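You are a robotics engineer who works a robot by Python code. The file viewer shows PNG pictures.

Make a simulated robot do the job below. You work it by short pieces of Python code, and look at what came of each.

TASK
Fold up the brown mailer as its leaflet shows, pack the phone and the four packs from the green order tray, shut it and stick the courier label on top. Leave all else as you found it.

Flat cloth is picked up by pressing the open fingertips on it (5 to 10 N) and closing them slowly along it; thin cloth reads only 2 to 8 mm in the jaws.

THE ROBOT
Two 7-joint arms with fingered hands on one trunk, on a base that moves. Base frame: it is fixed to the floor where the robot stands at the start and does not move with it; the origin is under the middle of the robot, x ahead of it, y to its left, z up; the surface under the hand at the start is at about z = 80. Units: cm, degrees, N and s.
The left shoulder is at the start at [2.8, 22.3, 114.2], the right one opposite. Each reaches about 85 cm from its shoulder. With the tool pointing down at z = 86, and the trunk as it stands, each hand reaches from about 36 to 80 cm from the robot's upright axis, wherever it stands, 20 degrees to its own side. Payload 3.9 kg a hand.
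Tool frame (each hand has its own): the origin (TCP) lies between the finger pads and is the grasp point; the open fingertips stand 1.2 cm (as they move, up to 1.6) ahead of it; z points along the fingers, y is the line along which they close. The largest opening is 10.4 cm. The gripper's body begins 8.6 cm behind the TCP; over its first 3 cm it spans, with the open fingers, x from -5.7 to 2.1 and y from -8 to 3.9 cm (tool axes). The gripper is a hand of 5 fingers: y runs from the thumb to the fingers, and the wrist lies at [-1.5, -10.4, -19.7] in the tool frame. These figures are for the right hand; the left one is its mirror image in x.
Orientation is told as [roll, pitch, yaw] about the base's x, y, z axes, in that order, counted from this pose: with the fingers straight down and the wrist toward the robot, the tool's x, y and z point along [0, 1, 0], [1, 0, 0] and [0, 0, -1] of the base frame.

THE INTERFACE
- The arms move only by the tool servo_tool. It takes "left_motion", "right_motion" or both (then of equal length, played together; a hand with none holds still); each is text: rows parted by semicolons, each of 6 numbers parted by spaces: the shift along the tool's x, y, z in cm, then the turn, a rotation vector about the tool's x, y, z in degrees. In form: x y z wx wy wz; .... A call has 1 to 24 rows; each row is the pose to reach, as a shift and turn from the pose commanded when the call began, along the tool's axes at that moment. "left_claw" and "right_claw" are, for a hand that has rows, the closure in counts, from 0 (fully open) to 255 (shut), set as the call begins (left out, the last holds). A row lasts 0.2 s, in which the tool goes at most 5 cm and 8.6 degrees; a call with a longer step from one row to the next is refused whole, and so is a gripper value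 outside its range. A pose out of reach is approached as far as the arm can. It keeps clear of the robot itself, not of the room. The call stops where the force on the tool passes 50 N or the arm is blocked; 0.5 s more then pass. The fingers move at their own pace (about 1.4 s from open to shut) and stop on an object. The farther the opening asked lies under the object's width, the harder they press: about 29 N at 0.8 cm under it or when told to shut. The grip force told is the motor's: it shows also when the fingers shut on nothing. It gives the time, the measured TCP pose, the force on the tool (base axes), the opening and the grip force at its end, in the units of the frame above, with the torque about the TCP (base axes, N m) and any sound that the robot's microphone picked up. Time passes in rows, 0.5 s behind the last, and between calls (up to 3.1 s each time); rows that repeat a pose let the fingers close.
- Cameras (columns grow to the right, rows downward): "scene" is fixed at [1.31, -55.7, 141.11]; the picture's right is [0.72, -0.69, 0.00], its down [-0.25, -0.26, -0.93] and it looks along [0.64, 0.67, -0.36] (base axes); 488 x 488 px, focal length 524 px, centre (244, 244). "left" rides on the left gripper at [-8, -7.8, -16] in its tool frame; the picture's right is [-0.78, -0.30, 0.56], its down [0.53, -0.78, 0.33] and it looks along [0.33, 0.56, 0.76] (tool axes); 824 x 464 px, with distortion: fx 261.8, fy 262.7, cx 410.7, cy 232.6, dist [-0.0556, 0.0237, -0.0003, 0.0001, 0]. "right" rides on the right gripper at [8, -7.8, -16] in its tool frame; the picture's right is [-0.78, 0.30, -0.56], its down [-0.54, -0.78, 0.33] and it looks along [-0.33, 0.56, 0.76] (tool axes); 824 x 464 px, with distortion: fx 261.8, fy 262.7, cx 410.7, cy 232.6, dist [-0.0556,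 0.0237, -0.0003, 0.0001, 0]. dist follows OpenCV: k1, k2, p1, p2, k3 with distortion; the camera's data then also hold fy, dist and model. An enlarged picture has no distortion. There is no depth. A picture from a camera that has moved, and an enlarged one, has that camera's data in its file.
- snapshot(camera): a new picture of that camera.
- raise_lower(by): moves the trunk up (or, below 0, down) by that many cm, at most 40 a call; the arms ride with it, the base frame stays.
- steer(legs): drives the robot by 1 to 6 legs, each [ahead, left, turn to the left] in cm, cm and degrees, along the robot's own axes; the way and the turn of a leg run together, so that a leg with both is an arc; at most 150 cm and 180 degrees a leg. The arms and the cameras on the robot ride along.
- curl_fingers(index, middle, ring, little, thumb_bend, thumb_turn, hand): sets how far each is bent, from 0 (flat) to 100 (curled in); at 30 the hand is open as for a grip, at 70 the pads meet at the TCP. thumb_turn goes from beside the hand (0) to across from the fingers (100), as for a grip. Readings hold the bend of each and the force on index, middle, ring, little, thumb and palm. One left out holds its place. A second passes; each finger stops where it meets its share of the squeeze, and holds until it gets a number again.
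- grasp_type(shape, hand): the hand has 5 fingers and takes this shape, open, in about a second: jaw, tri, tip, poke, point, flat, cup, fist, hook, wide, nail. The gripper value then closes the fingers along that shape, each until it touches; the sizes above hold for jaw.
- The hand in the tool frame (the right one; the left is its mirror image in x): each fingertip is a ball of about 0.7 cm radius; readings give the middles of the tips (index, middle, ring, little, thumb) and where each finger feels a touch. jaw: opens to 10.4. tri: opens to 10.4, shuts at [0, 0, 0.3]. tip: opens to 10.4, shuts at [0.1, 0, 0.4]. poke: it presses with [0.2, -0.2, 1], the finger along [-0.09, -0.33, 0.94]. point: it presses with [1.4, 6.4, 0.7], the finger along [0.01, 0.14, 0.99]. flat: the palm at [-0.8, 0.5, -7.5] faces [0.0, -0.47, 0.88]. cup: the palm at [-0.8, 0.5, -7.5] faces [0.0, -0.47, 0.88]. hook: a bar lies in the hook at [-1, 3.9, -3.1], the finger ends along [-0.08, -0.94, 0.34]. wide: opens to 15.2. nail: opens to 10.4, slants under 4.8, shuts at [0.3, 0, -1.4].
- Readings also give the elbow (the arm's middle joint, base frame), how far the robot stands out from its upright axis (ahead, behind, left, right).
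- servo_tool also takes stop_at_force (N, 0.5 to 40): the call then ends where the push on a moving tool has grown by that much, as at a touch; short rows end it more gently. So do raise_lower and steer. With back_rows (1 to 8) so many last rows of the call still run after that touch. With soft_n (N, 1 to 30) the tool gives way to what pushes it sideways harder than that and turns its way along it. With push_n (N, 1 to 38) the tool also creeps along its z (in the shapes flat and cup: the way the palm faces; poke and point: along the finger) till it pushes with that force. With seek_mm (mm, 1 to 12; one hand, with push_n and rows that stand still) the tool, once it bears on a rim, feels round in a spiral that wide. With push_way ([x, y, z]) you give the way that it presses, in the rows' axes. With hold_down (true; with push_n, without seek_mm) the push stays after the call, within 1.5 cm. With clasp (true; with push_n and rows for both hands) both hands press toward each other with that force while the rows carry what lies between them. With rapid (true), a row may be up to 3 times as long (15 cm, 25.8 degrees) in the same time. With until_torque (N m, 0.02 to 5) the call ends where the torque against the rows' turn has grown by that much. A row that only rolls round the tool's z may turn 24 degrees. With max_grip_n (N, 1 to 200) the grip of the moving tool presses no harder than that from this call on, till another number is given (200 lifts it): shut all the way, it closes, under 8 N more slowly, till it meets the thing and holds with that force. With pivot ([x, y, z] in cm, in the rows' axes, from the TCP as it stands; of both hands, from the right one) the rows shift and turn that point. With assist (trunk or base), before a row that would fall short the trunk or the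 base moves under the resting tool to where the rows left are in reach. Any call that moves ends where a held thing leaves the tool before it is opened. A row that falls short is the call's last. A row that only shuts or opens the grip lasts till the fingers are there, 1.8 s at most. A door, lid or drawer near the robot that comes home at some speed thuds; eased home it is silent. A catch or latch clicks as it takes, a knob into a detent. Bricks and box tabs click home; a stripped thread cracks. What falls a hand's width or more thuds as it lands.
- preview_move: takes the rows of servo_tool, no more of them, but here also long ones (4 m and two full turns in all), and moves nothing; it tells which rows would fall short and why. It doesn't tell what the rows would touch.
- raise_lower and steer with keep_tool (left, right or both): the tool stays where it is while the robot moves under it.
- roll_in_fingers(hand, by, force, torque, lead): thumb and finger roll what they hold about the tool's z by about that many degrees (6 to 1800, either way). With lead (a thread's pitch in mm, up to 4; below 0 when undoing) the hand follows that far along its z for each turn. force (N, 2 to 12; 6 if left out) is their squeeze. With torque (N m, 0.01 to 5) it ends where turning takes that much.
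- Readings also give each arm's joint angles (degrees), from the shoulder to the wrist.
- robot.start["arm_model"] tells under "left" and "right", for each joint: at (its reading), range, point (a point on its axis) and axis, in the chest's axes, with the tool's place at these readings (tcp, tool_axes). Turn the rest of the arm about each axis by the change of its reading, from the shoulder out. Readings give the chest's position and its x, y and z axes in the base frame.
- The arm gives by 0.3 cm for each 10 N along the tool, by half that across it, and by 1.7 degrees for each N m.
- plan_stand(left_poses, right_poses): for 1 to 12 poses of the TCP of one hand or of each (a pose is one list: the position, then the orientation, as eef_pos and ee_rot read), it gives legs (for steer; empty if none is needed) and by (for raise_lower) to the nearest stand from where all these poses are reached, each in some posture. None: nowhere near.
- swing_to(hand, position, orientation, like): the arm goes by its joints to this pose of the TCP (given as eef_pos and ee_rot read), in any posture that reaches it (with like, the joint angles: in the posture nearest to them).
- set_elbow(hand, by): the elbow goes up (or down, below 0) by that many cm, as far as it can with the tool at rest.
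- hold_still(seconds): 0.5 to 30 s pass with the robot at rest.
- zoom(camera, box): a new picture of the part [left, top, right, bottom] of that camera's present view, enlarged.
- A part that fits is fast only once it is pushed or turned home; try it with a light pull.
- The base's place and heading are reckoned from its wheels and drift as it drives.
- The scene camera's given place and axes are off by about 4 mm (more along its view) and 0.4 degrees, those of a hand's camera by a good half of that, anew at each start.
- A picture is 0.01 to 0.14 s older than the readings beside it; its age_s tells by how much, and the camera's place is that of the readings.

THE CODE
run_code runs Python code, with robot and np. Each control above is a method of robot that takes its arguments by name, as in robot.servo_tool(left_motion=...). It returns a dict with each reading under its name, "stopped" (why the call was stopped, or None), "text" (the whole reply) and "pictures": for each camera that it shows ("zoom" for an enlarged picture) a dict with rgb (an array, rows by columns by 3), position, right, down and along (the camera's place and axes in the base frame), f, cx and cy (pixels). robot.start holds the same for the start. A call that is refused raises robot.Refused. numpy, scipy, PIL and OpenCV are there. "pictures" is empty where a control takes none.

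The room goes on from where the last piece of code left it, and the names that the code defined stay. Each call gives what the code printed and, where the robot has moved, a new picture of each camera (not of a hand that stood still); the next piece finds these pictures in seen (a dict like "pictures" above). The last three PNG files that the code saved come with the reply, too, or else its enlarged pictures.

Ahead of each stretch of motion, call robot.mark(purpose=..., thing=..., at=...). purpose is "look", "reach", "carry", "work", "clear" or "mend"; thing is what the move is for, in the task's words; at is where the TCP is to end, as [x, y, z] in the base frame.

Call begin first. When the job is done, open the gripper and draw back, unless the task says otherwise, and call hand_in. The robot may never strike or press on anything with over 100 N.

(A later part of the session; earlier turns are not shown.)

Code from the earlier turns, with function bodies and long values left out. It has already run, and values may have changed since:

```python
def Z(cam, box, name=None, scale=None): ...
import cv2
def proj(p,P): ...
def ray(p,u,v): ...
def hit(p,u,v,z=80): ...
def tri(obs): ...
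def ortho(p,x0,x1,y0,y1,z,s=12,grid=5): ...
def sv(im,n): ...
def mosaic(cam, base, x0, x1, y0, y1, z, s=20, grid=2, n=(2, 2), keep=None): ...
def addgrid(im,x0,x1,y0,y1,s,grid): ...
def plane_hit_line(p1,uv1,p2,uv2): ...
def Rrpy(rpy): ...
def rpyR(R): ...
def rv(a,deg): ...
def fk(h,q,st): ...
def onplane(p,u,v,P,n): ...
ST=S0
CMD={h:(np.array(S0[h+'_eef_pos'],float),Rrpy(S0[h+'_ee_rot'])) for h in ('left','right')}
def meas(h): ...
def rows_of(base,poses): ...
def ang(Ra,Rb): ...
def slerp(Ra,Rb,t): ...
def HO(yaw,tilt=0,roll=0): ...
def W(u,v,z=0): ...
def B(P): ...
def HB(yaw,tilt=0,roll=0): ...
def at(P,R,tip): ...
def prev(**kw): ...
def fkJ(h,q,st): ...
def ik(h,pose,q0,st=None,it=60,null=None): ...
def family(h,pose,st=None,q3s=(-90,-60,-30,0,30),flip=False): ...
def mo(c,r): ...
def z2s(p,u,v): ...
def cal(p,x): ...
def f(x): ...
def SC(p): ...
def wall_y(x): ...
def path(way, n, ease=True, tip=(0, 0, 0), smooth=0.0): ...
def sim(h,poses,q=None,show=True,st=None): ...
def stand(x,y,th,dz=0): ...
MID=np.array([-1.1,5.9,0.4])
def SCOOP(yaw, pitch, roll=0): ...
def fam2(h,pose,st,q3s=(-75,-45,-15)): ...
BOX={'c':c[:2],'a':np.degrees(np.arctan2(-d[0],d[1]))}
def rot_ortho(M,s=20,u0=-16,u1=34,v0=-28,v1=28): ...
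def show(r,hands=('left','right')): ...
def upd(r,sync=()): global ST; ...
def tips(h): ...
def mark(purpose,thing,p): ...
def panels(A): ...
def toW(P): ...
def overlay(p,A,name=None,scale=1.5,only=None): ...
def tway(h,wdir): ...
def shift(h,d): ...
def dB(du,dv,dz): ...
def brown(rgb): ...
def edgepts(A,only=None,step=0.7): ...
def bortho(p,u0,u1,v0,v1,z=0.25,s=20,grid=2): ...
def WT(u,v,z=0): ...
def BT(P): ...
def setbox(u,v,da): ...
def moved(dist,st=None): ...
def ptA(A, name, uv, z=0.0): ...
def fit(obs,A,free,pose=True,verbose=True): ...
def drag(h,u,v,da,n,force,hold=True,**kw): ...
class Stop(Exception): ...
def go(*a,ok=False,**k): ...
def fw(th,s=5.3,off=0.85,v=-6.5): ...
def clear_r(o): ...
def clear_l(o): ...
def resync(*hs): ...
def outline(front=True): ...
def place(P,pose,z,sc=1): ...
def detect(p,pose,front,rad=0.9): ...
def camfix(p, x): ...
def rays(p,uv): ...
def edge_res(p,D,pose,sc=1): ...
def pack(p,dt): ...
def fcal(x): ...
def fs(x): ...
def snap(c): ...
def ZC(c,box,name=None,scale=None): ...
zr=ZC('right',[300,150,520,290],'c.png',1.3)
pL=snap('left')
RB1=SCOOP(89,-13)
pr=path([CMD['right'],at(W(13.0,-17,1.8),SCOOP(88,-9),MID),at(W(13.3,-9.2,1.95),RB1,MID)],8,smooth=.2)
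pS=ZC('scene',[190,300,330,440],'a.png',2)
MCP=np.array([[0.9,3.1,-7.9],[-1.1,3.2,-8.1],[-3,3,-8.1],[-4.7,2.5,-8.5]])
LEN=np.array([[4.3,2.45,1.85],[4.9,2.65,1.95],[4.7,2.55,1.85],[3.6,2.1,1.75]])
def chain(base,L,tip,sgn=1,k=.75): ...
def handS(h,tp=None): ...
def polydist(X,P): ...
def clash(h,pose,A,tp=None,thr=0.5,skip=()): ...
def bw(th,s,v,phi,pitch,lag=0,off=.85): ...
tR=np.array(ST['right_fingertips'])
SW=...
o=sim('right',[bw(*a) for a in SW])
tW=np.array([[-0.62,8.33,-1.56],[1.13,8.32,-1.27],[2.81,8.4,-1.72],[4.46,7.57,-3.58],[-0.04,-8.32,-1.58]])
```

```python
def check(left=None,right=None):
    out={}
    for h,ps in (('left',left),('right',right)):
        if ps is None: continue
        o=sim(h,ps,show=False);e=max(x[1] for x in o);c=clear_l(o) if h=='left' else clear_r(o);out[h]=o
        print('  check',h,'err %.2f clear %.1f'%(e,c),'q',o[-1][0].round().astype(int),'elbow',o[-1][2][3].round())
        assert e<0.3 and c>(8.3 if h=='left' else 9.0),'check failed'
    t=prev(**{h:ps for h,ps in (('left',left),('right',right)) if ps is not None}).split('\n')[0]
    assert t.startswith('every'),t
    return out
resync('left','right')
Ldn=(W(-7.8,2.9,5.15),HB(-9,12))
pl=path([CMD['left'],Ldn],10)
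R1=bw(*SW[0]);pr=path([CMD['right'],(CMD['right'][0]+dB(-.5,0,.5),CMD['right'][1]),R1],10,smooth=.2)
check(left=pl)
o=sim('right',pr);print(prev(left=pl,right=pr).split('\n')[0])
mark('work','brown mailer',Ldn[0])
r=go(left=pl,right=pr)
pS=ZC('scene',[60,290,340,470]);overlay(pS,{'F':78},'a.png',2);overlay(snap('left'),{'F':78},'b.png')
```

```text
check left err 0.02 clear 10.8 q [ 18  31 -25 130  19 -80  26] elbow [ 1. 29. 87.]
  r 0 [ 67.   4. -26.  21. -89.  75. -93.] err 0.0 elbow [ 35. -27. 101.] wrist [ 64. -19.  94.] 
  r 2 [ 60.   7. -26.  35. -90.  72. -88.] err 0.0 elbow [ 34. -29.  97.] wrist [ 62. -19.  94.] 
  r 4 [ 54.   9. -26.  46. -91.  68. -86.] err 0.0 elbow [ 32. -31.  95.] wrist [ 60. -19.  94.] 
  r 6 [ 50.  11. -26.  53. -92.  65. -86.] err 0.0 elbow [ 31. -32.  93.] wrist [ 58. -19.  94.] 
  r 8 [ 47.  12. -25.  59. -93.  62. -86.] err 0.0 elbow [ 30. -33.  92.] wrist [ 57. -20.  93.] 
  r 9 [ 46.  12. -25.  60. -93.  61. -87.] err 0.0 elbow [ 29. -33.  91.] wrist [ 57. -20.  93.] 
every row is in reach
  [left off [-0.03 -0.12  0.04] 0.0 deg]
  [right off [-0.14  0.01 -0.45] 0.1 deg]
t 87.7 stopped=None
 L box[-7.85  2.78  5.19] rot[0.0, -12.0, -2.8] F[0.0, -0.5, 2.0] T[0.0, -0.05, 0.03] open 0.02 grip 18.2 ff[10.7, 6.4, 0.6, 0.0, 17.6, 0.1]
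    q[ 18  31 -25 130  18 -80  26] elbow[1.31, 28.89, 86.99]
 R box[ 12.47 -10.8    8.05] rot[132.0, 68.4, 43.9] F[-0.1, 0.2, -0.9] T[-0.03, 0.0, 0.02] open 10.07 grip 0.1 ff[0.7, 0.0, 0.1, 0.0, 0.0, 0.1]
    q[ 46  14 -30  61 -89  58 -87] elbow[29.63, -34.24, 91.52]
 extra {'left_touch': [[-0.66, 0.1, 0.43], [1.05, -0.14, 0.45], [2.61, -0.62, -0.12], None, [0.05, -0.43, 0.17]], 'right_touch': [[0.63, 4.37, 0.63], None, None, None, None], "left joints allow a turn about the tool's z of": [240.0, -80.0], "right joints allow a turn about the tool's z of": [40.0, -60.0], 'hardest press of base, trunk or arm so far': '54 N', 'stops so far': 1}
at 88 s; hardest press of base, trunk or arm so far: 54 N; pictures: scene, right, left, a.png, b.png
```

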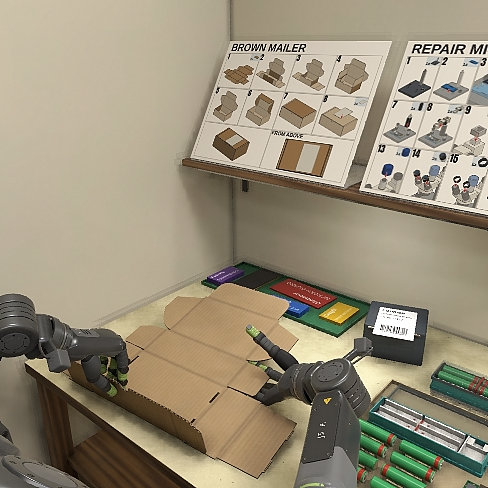

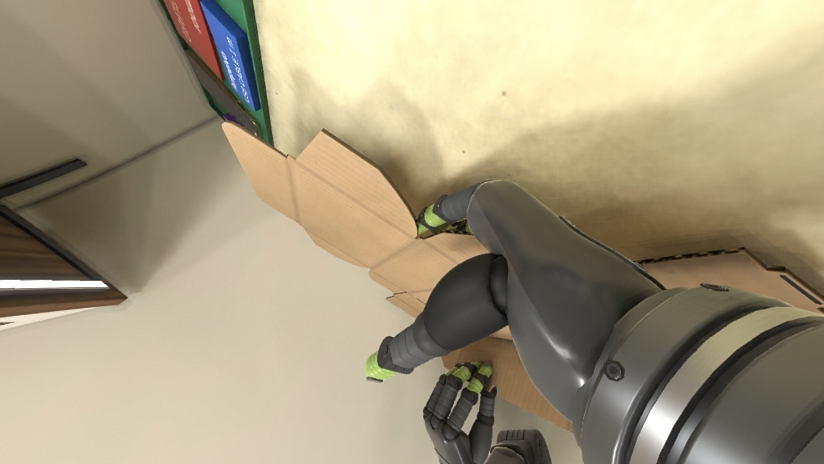

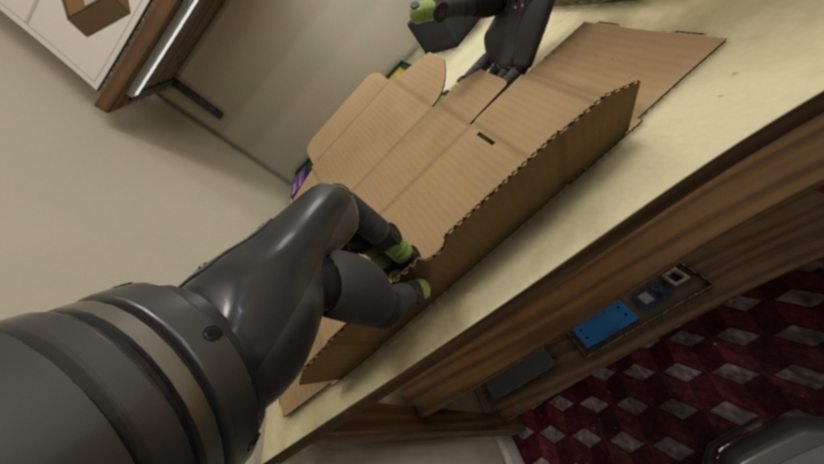

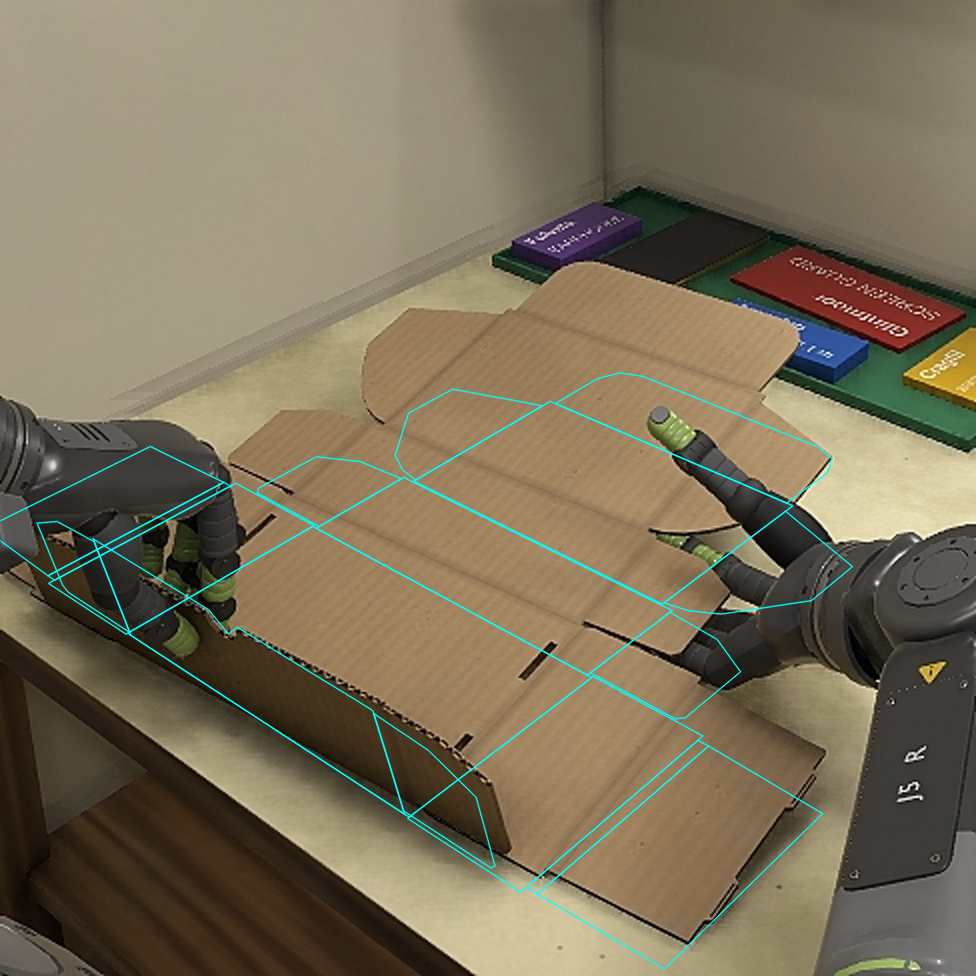

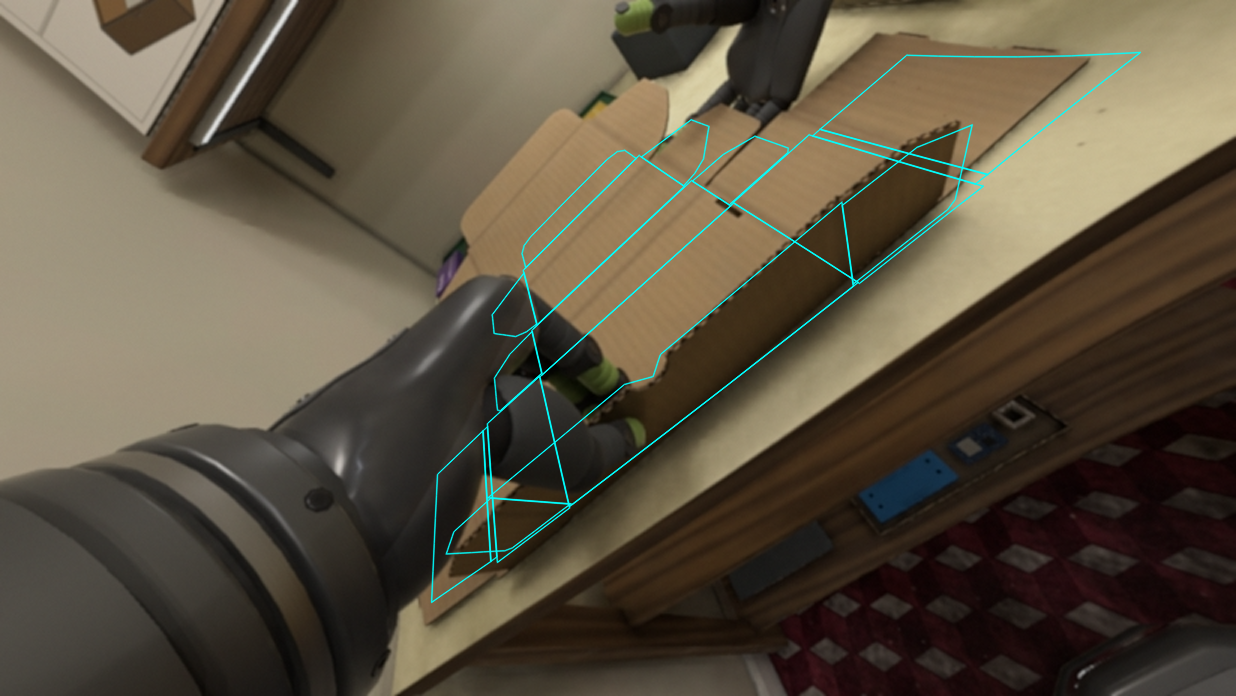

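```python
resync('left','right')
Lh=at(W(-1.6,2.6,.95),HB(2,-7,3),tW[0]);Lh1=(Lh[0]+[0,0,1.1],Lh[1])
pl=[CMD['left']]*5+path([CMD['left'],(W(-8.8,3,4),HB(-3,3)),Lh1],8,smooth=.2)
check(left=pl)
mark('reach','brown mailer',Lh[0])
r=go(left=pl,left_claw=0,max_grip_n=200);print(B(tips('left')).round(2));show(r,['right'])
pS=ZC('scene',[60,290,340,470]);overlay(pS,{'F':78},'a.png',2)
```

```text
check left err 0.01 clear 11.0 q [  25   24  -30  123   16 -103   33] elbow [ 6. 26. 86.]
  [left off [ 0.12 -0.08  0.11] 0.7 deg]
t 93.0 stopped=None
 L box[-9.97  2.86  1.66] rot[3.6, 6.7, 8.9] F[-0.6, -1.2, 1.2] T[0.03, -0.14, -0.07] open 15.15 grip 0.0 ff[0.0, 1.7, 0.0, 0.0, 0.1, 0.0]
    q[  26   24  -30  123   15 -103   33] elbow[5.77, 26.01, 86.53]
 extra {'left_touch': [None, [0.74, 8.76, -0.66], None, None, None], 'right_touch': [[0.61, 4.34, 0.64], None, None, None, None], "left joints allow a turn about the tool's z of": [230.0, -20.0], 'hardest press of base, trunk or arm so far': '54 N', 'stops so far': 1}
[[ -1.5    2.59   2.12]
 [ -1.53   4.28   2.14]
 [ -1.6    5.85   2.54]
 [ -1.95   7.5    4.76]
 [-18.11   2.35   4.11]]
t 93.0 stopped=None
 R box[ 12.49 -10.82   8.09] rot[132.4, 68.1, 44.3] F[0.0, 1.1, -1.7] T[0.01, 0.0, 0.01] open 10.12 grip 0.0 ff[0.9, 0.0, 0.0, 0.1, 0.0, 0.0]
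    q[ 46  14 -30  61 -88  58 -87] elbow[29.56, -34.32, 92.28]
 extra {'left_touch': [None, [0.74, 8.76, -0.66], None, None, None], 'right_touch': [[0.61, 4.34, 0.64], None, None, None, None], "left joints allow a turn about the tool's z of": [230.0, -20.0], 'hardest press of base, trunk or arm so far': '54 N', 'stops so far': 1}
at 93 s; hardest press of base, trunk or arm so far: 54 N; pictures: scene, left, a.png
```

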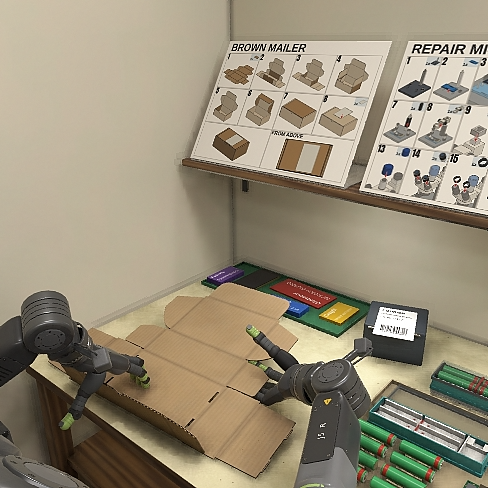

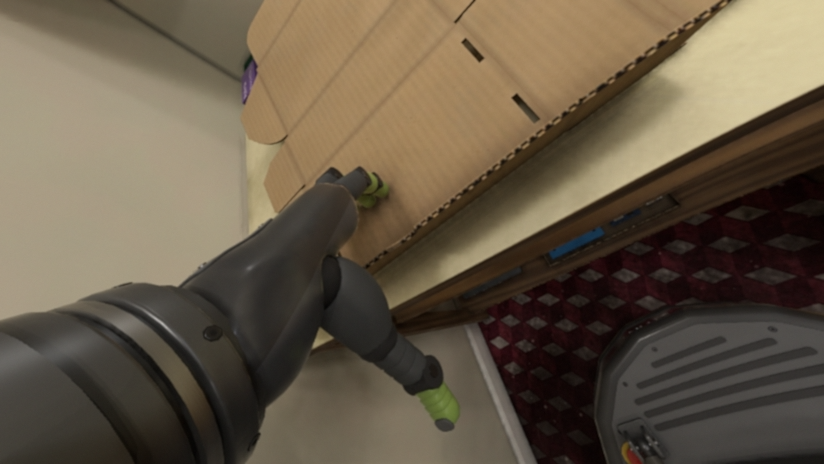

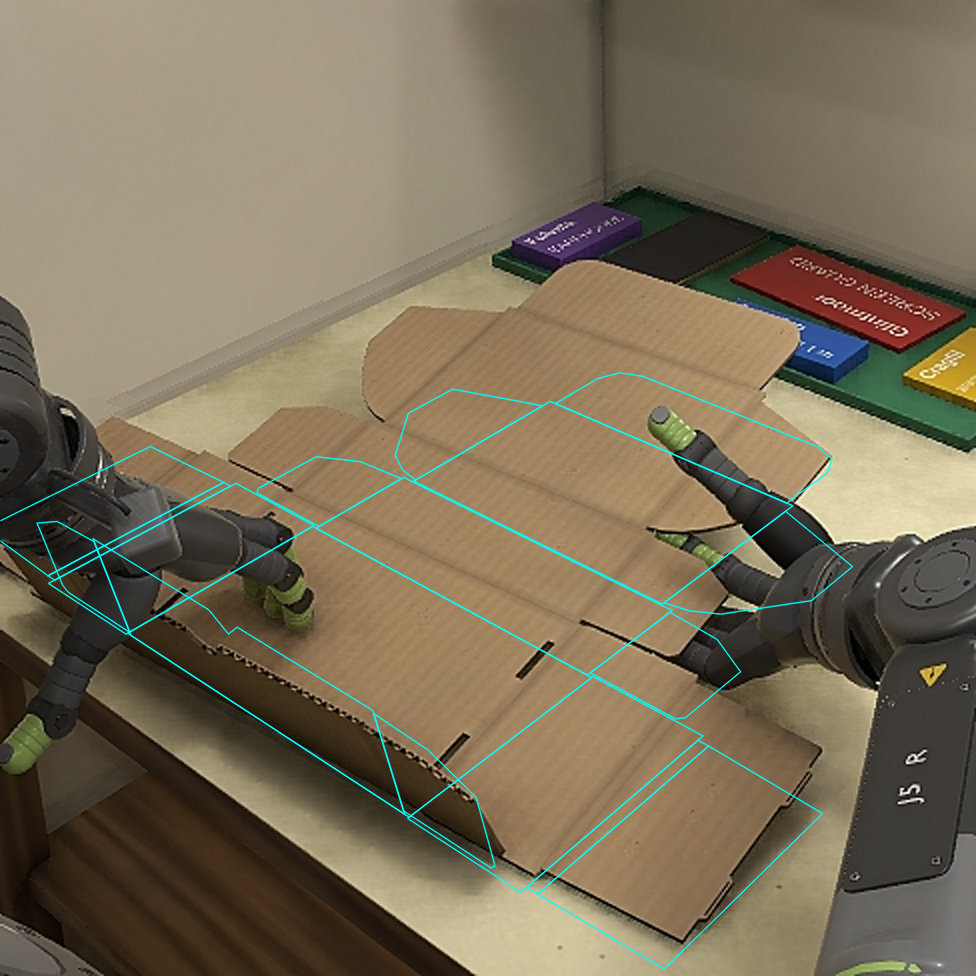

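```python
mark('work','brown mailer',Lh[0])
r=go(left=[shift('left',[0,0,-z]) for z in (.3,.65,1.0,1.35,1.7,2.0,2.2,2.2)],push_n=24,push_way=tway('left',[0,0,-1]),hold_down=True);show(r,['right'])
print(B(tips('left')).round(2),B(tips('right')).round(2))
pS=ZC('scene',[60,270,340,470]);pL=snap('left');overlay(pS,{'F':78,'B':28},'a.png',2);overlay(pL,{'F':78,'B':28},'b.png')
```

```text
[left resynced; off by [ 0.34 -0.    0.49]]
t 95.1 stopped=None
 L box[-9.74  2.91 -0.16] rot[3.2, 2.4, 8.8] F[-5.5, -0.9, 23.4] T[0.47, -2.06, 0.03] open 15.18 grip 0.1 ff[0.8, 22.5, 0.1, 0.0, 0.0, 0.3]
    q[ 21  25 -31 123  11 -95  34] elbow[3.71, 26.21, 85.87]
 extra {'left_still pressing with': 24, 'left_touch': [[-0.59, 8.19, -0.83], [0.61, 8.86, -0.75], None, None, None], 'right_touch': [[0.45, 4.76, 0.58], None, [-2.93, 5.62, 0.11], [-4.85, 3.05, -5.06], None], "left joints allow a turn about the tool's z of": [230.0, -50.0], 'hardest press of base, trunk or arm so far': '54 N', 'stops so far': 1}
t 95.1 stopped=None
 R box[ 12.26 -10.84   8.3 ] rot[132.4, 67.9, 44.1] F[0.7, 1.7, -5.9] T[0.01, -0.01, -0.01] open 10.06 grip 0.1 ff[2.6, 0.1, 1.8, 1.0, 0.0, 0.0]
    q[ 46  14 -30  60 -88  58 -88] elbow[29.63, -34.01, 91.91]
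 extra {'left_still pressing with': 24, 'left_touch': [[-0.59, 8.19, -0.83], [0.61, 8.86, -0.75], None, None, None], 'right_touch': [[0.45, 4.76, 0.58], None, [-2.93, 5.62, 0.11], [-4.85, 3.05, -5.06], None], "left joints allow a turn about the tool's z of": [230.0, -50.0], 'hardest press of base, trunk or arm so far': '54 N', 'stops so far': 1}
[[ -1.48   2.52   0.89]
 [ -1.19   4.37   1.  ]
 [ -1.46   5.9    1.34]
 [ -1.98   7.56   3.51]
 [-18.05   2.42   1.68]] [[ 14.4   -9.31   3.6 ]
 [ 13.04  -9.08   2.57]
 [ 11.4   -9.11   1.84]
 [  9.82 -10.82   1.31]
 [ 10.54 -12.    13.96]]
at 95 s; hardest press of base, trunk or arm so far: 54 N; pictures: scene, left, a.png, b.png
```

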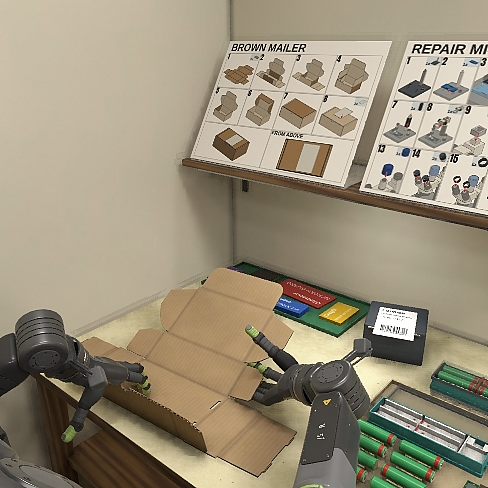

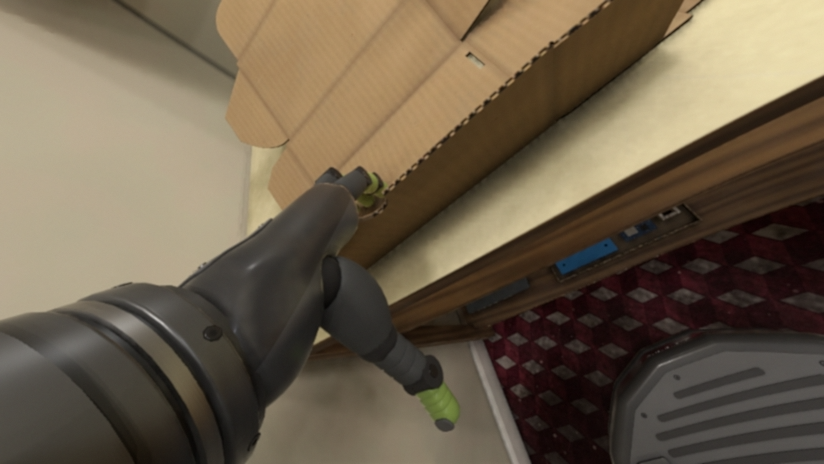

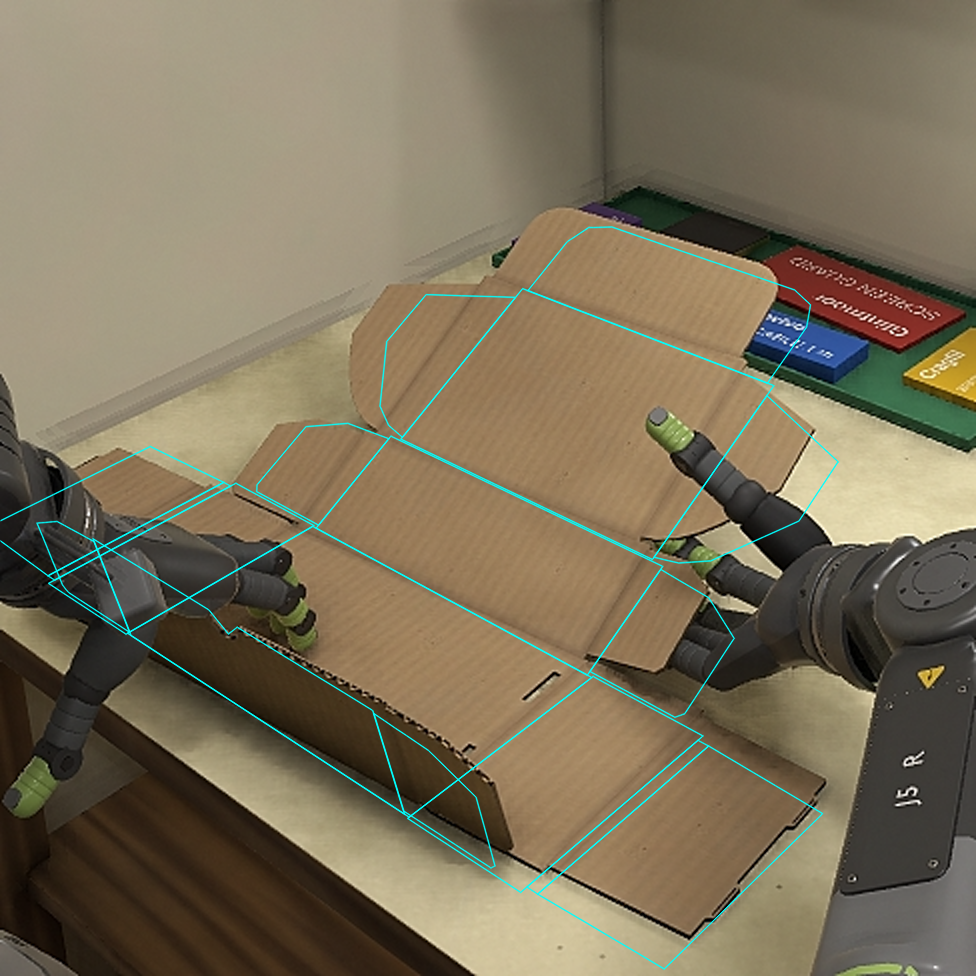

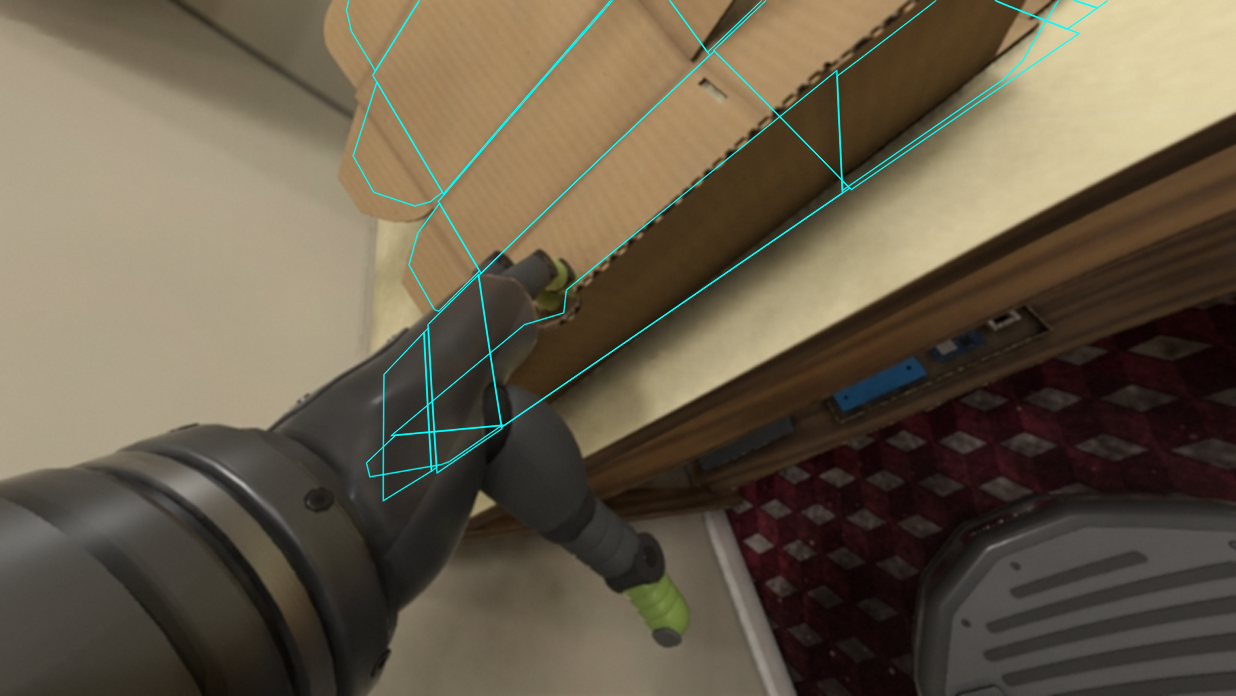

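```python
A=fit([(pL,'base',(3.37,-10.13),(475,60)),(pL,'eBL',(11.65,16.45),(268,187)),(pS,'SL',(6.55,17.95),(212/2,476/2)),(pS,'IL',(5.85,25.5),(115/2,453/2)),(pS,'base',(3.37,-10.13),(541/2,686/2)),(pS,'IR',(-5.85,-25.5),(690/2,933/2)),(pS,'eBL',(11.65,16.45),(277/2,423/2)),(pS,'dL',(23,15.85),(387/2,285/2)),(pS,'lid',(25.9,-9.72),(746/2,360/2)),(pS,'lid',(13.55,-9.72),(643/2,538/2)),(pS,'F',(-13.45,-1.07),(240/2,627/2))],{'F':78,'B':30,'lid':0},['B','lid','F'])
r=upd(robot.curl_fingers(hand='right',thumb_bend=62));show(r);print(r['right_fingertips'],r['right_bend']);print(B(tips('right')).round(2))
overlay(ZC('scene',[60,270,340,470]),A,'a.png',2)
```

```text
box at [-5.09 -0.39] turn 5.1 {'B': np.float64(28.2), 'lid': np.float64(3.1), 'F': np.float64(76.4)} res [0.39 0.22 0.56 0.26 0.03 0.14 0.16 0.1  0.05 0.2  0.06]
t 96.4 stopped=None
 L box[-9.59  3.12 -0.01] rot[3.2, 2.3, 8.9] F[-4.2, -0.1, 23.3] T[0.46, -2.07, 0.1] open 15.19 grip 0.0 ff[0.1, 23.3, 0.0, 0.0, 0.0, 0.1]
    q[ 21  25 -31 123  11 -95  34] elbow[3.71, 26.21, 85.87]
 R box[ 11.26 -12.41   8.24] rot[132.1, 68.0, 43.9] F[2.0, -0.6, -4.4] T[-0.06, 0.0, 0.02] open 4.80 grip 1.7 ff[3.5, 0.1, 0.2, 0.8, 0.0, 0.1]
    q[ 46  14 -30  60 -88  58 -87] elbow[29.59, -33.99, 91.9]
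 extra {'left_mean force': [-4.54, -0.41, 23.42], 'left_still pressing with': 24, 'left_touch': [None, [0.67, 8.87, -0.69], None, None, None], 'right_mean force': [0.61, 0.16, -5.43], 'right_touch': [[0.26, 3.75, 0.48], None, None, [-4.87, 2.9, -5.08], None], 'hardest press of base, trunk or arm so far': '54 N', 'stops so far': 1}
[[0.53, 4.39, 0.75], [-1.04, 5.95, 0.28], [-2.74, 5.71, 0.11], [-4.3, 5.48, -1.79], [0.52, -1.88, 0.34]] [38.0, 30.0, 32.0, 32.0, 50.0, 98.0]
[[ 13.21 -10.87   4.51]
 [ 12.17 -10.72   2.5 ]
 [ 10.47 -10.63   2.21]
 [  8.72 -12.23   1.51]
 [ 11.2  -12.56  10.21]]
at 96 s; hardest press of base, trunk or arm so far: 54 N; pictures: scene, right, a.png
```

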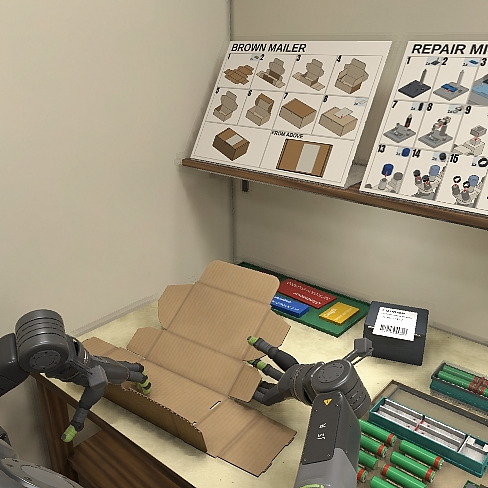

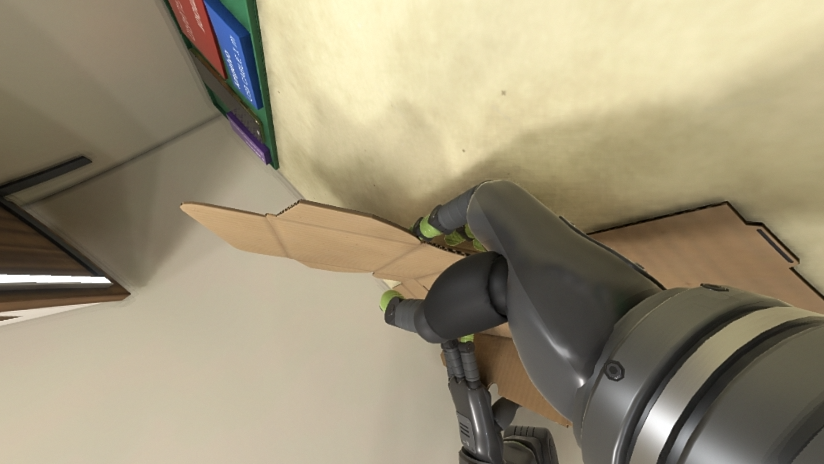

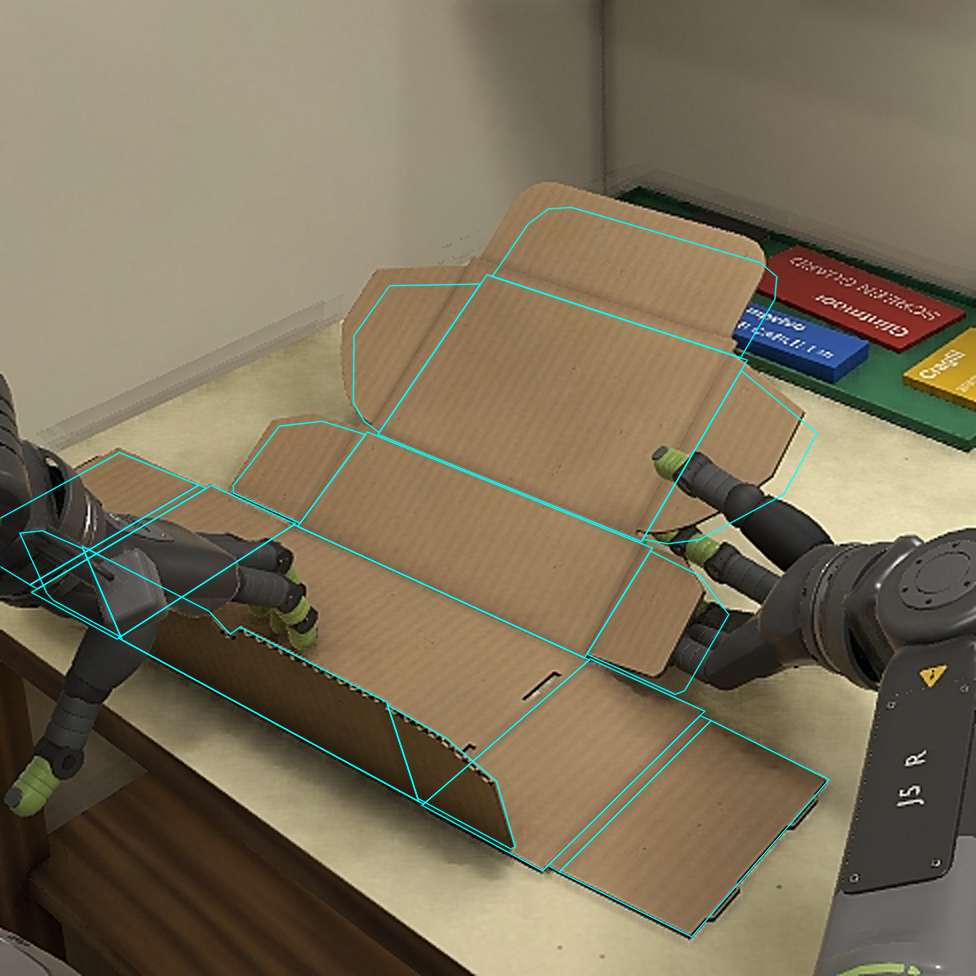

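```python
IDX=np.array(ST['right_fingertips'][0]);resync('right')
def bw(th,s,v,phi,pitch,lag=0,off=.83):
    t=np.radians(th);P=W(6.45+s*np.cos(t)+off*np.sin(t),v,.13+s*np.sin(t)-off*np.cos(t))
    return at(P,rv(dB(0,-1,0),th-lag)@SCOOP(90+phi,pitch),IDX)
print(clash('right',CMD['right'],{'F':77,'B':32}))
SW=[(41,8,-9.6,-7,-14,16),(50,7.8,-8.5,-2,-16,14),(62,7.3,-8.4,6,-17,12),(75,6.8,-8.4,14,-18,10),(88,6.4,-8.4,21,-18,9),(102,6.2,-8.4,26,-18,9),(118,6.2,-8.4,31,-18,11),(135,6.2,-8.4,35,-18,14)]
for a in SW: print(a,'|',clash('right',bw(*a),{'F':77,'B':a[0]},None,.3))
print('L',clash('left',meas('left'),{'F':77,'B':135},None,.8))
pr=path([CMD['right']]+[bw(*a) for a in SW[:5]],13)
o=check(right=pr+[bw(*a) for a in SW[5:]])
```

```text
B/index 0.3 B/middle 0.2 B/ring -0.5 lid/index 0.3 eBR/indexP 0.4 eBR/indexM 0.1 eBR/index 0.2 eBR/middleP 0.0 eBR/middle 0.2 eBR/ringP -0.6 eBR/ringM -0.0 eBR/ring -0.5 eBR/littleP -0.6 eBR/littleM -0.9 eBR/little -0.9 dR/indexM -0.3 dR/index -0.8 table/middleP 0.3 table/middleM 0.3 table/ringP 0.3 table/ringM 0.3
(41, 8, -9.6, -7, -14, 16) | lid/index -0.0 eBR/ringP -0.2 eBR/littleP -0.8 eBR/littleM -0.2 eBR/little 0.2 dR/indexM 0.1 dR/index -0.0 table/ringP 0.0 table/ringM 0.0 table/littleP 0.0 table/littleM 0.0 table/little 0.1
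(50, 7.8, -8.5, -2, -16, 14) | lid/index -0.0 eBR/ringP 0.1 eBR/littleP -0.5 eBR/palm -0.2 dR/indexM 0.2 dR/index 0.1 table/littleP 0.2 table/littleM 0.2 table/little 0.2
(62, 7.3, -8.4, 6, -17, 12) | B/index 0.0 lid/index -0.0 eBR/littleP 0.3 dR/index 0.2
(75, 6.8, -8.4, 14, -18, 10) | B/index -0.0 lid/index 0.0 dR/index 0.3
(88, 6.4, -8.4, 21, -18, 9) | B/index -0.0 lid/index 0.2
(102, 6.2, -8.4, 26, -18, 9) | B/index -0.0
(118, 6.2, -8.4, 31, -18, 11) | B/index -0.0
(135, 6.2, -8.4, 35, -18, 14) | B/index -0.0
L base/index 0.2 base/middle 0.2 base/ring 0.5 F/palm 0.3 table/index 0.4 table/middle 0.4 table/ring 0.8
  check right err 0.02 clear 13.1 q [  27   23  -37   98 -122   33 -159] elbow [ 21. -41.  87.]
at 96 s; hardest press of base, trunk or arm so far: 54 N; pictures: scene
```

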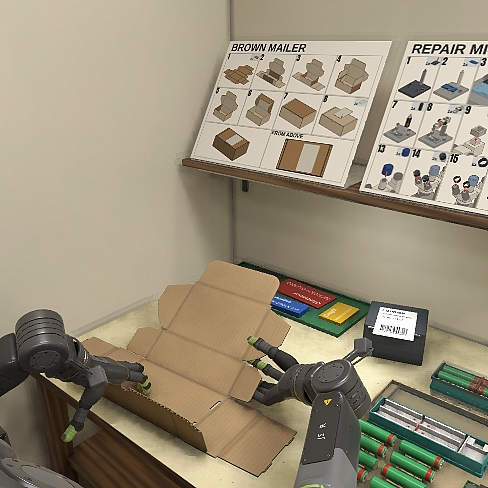

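```python
SW[:4]=[(41,8.8,-9.4,-7,-14,17),(50,8.6,-8.3,-2,-16,14),(62,7.9,-8.3,6,-17,12),(75,7.1,-8.3,14,-18,10)]
pr=path([CMD['right']]+[bw(*a) for a in SW[:5]],13)
mark('work','brown mailer',bw(*SW[-1])[0])
r=go(right=pr);show(r,['left']);print(B(tips('right')).round(2))
pS=ZC('scene',[60,220,340,470]);pL=snap('left');overlay(pS,{'F':77,'B':88},'a.png',2);overlay(pL,{'F':77,'B':88},'b.png')
```

```text
[right off [0.13 0.23 0.46] 0.6 deg]
t 99.5 stopped=None
 R box[  3.85 -10.32   7.95] rot[73.7, 16.5, 27.8] F[2.8, -0.4, 1.1] T[0.0, -0.06, -0.06] open 4.84 grip 1.1 ff[2.5, 0.0, 0.2, 0.1, 0.0, 0.1]
    q[  43   17  -32   74  -95   58 -144] elbow[28.03, -36.05, 90.68]
 extra {'left_still pressing with': 24, 'left_touch': [None, [0.71, 8.92, -0.68], None, None, None], 'right_touch': [[0.52, 3.94, 0.73], None, None, None, None], "right joints allow a turn about the tool's z of": [90.0, -10.0], 'hardest press of base, trunk or arm so far': '54 N', 'stops so far': 1}
t 99.5 stopped=None
 L box[-9.46  3.12 -0.11] rot[3.3, 2.2, 9.1] F[0.5, 2.1, 23.2] T[0.51, -2.0, 0.17] open 15.19 grip 0.0 ff[0.0, 23.3, 0.0, 0.0, 0.0, 0.1]
    q[ 22  25 -31 123  11 -95  34] elbow[3.66, 26.13, 85.91]
 extra {'left_still pressing with': 24, 'left_touch': [None, [0.71, 8.92, -0.68], None, None, None], 'right_touch': [[0.52, 3.94, 0.73], None, None, None, None], "right joints allow a turn about the tool's z of": [90.0, -10.0], 'hardest press of base, trunk or arm so far': '54 N', 'stops so far': 1}
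[[  7.74  -8.25   7.04]
 [  9.    -8.72   5.23]
 [  8.55  -9.54   3.78]
 [  9.07 -11.86   2.89]
 [  2.09 -10.38   8.87]]
at 100 s; hardest press of base, trunk or arm so far: 54 N; pictures: scene, right, a.png, b.png
```

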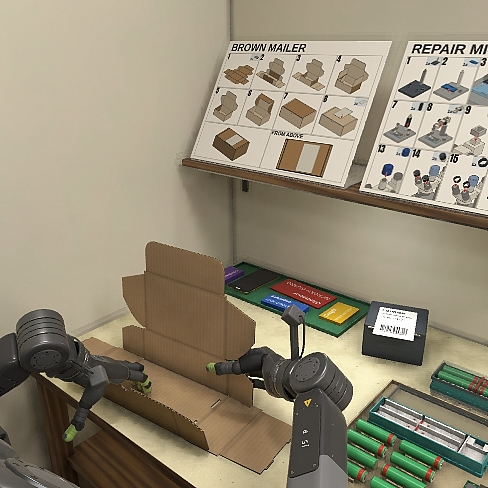

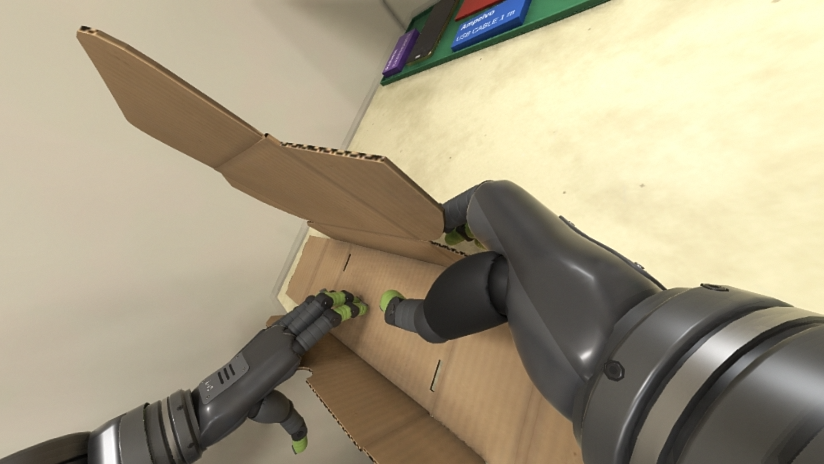

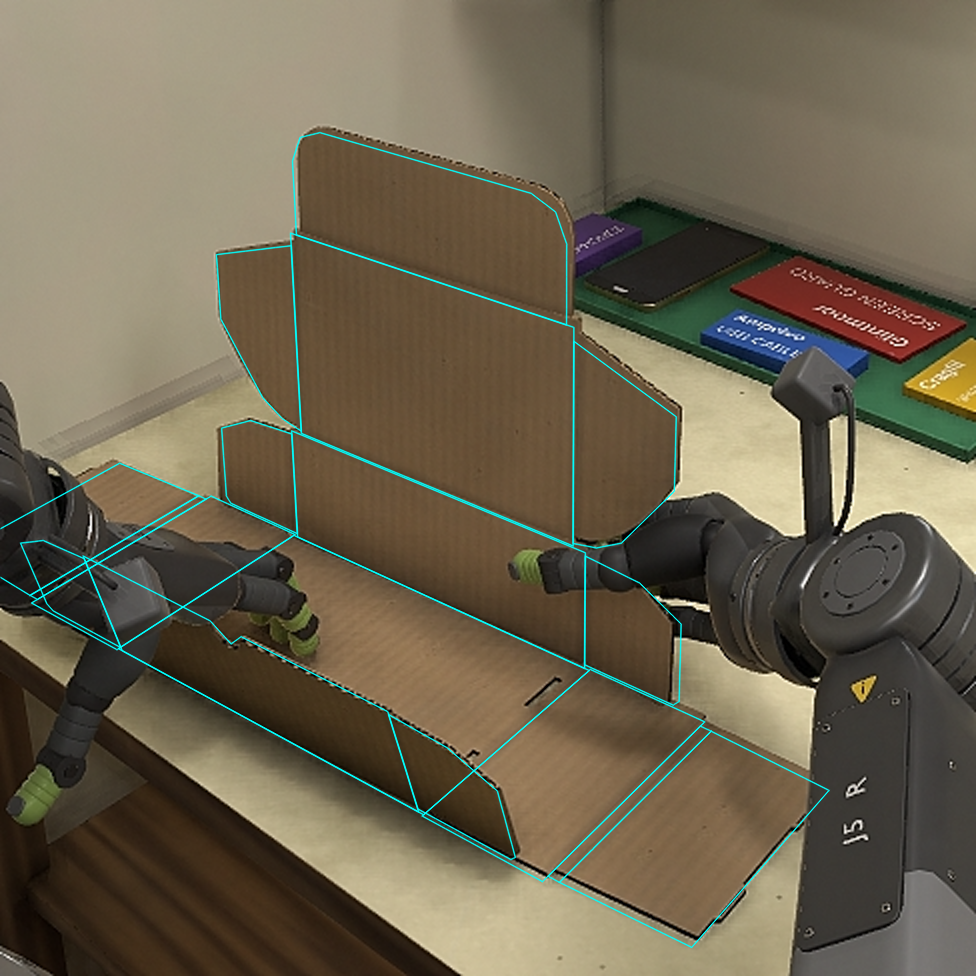

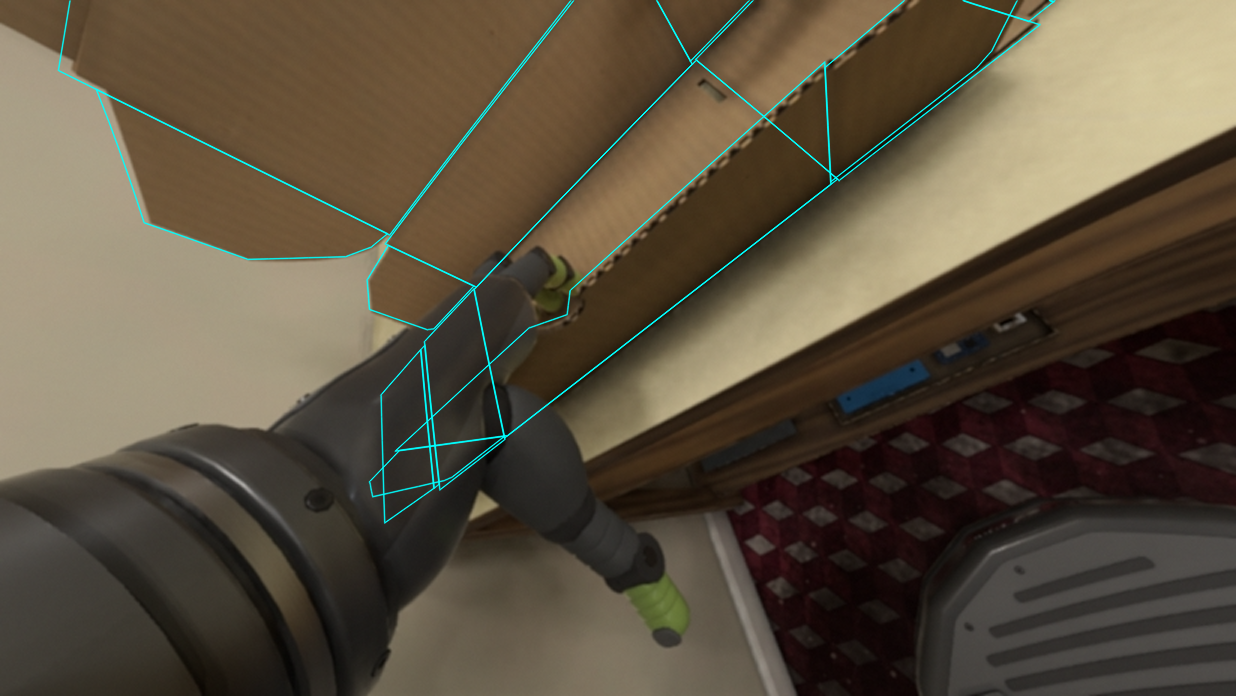

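```python
CMD['right']=(meas('right')[0]-dB(.2,0,0),meas('right')[1])
pr=path([CMD['right'],bw(*SW[5]),bw(*SW[6]),bw(126,6.2,-8.4,33,-18,12)],8)
r=go(right=pr);print(B(tips('right'))[0].round(2))
if np.linalg.norm(r['right_contact_force'])<6:
    r=go(right=[bw(t,6.2,-8.4,35,-18,12+(t-126)*.4) for t in (129.5,133,136,139)],stop_at_force=3.5)
show(r,['left']);print(B(tips('right')).round(2))
pS=ZC('scene',[60,220,340,470]);pR=snap('right');overlay(pS,{'F':77,'B':135},'a.png',2);overlay(pR,{'F':77,'B':135},'b.png')
```

```text
[right off [ 0.   -0.02  0.07] 0.1 deg]
t 101.5 stopped=None
 R box[ -0.4  -10.44   4.72] rot[51.9, -13.5, 25.9] F[2.5, 0.7, 2.3] T[0.09, -0.07, -0.06] open 4.87 grip 1.4 ff[3.0, 0.0, 0.0, 0.1, 0.1, 0.0]
    q[  30   22  -35   96 -117   39 -157] elbow[22.69, -40.23, 87.2]
 extra {'left_still pressing with': 24, 'left_touch': [None, [0.63, 8.66, -0.61], None, None, None], 'right_touch': [[0.54, 4.07, 0.87], None, None, None, None], "right joints allow a turn about the tool's z of": [230.0, 0.0], 'hardest press of base, trunk or arm so far': '54 N', 'stops so far': 1}
[ 3.52 -8.34  5.8 ]
  [right off [ 0.03 -0.08  0.03] 0.1 deg]
t 102.9 stopped=None
 R box[ -1.42 -10.48   3.42] rot[47.9, -20.5, 26.0] F[1.4, 0.1, 2.9] T[0.07, -0.05, -0.05] open 4.92 grip 1.8 ff[3.7, 0.1, 0.0, 0.1, 0.0, 0.1]
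    q[  27   25  -38   98 -122   31 -158] elbow[21.35, -41.83, 86.95]
 extra {'left_still pressing with': 24, 'left_touch': [None, [0.7, 8.78, -0.68], None, None, None], 'right_touch': [[0.53, 4.08, 0.93], None, None, None, None], "right joints allow a turn about the tool's z of": [330.0, 0.0], 'hardest press of base, trunk or arm so far': '54 N', 'stops so far': 1}
t 102.9 stopped=None
 L box[-9.44  3.12 -0.07] rot[3.3, 2.2, 9.1] F[1.7, 1.7, 22.4] T[0.47, -1.93, 0.14] open 15.19 grip 0.0 ff[0.0, 22.9, 0.0, 0.0, 0.1, 0.0]
    q[ 22  25 -31 123  11 -95  34] elbow[3.33, 26.19, 86.11]
 extra {'left_still pressing with': 24, 'left_touch': [None, [0.7, 8.78, -0.68], None, None, None], 'right_touch': [[0.53, 4.08, 0.93], None, None, None, None], "right joints allow a turn about the tool's z of": [330.0, 0.0], 'hardest press of base, trunk or arm so far': '54 N', 'stops so far': 1}
[[  2.37  -8.41   4.96]
 [  4.4   -9.35   4.61]
 [  4.92 -10.53   3.45]
 [  5.58 -12.97   3.67]
 [ -3.33 -10.39   2.91]]
at 103 s; hardest press of base, trunk or arm so far: 54 N; pictures: scene, right, a.png, b.png
```

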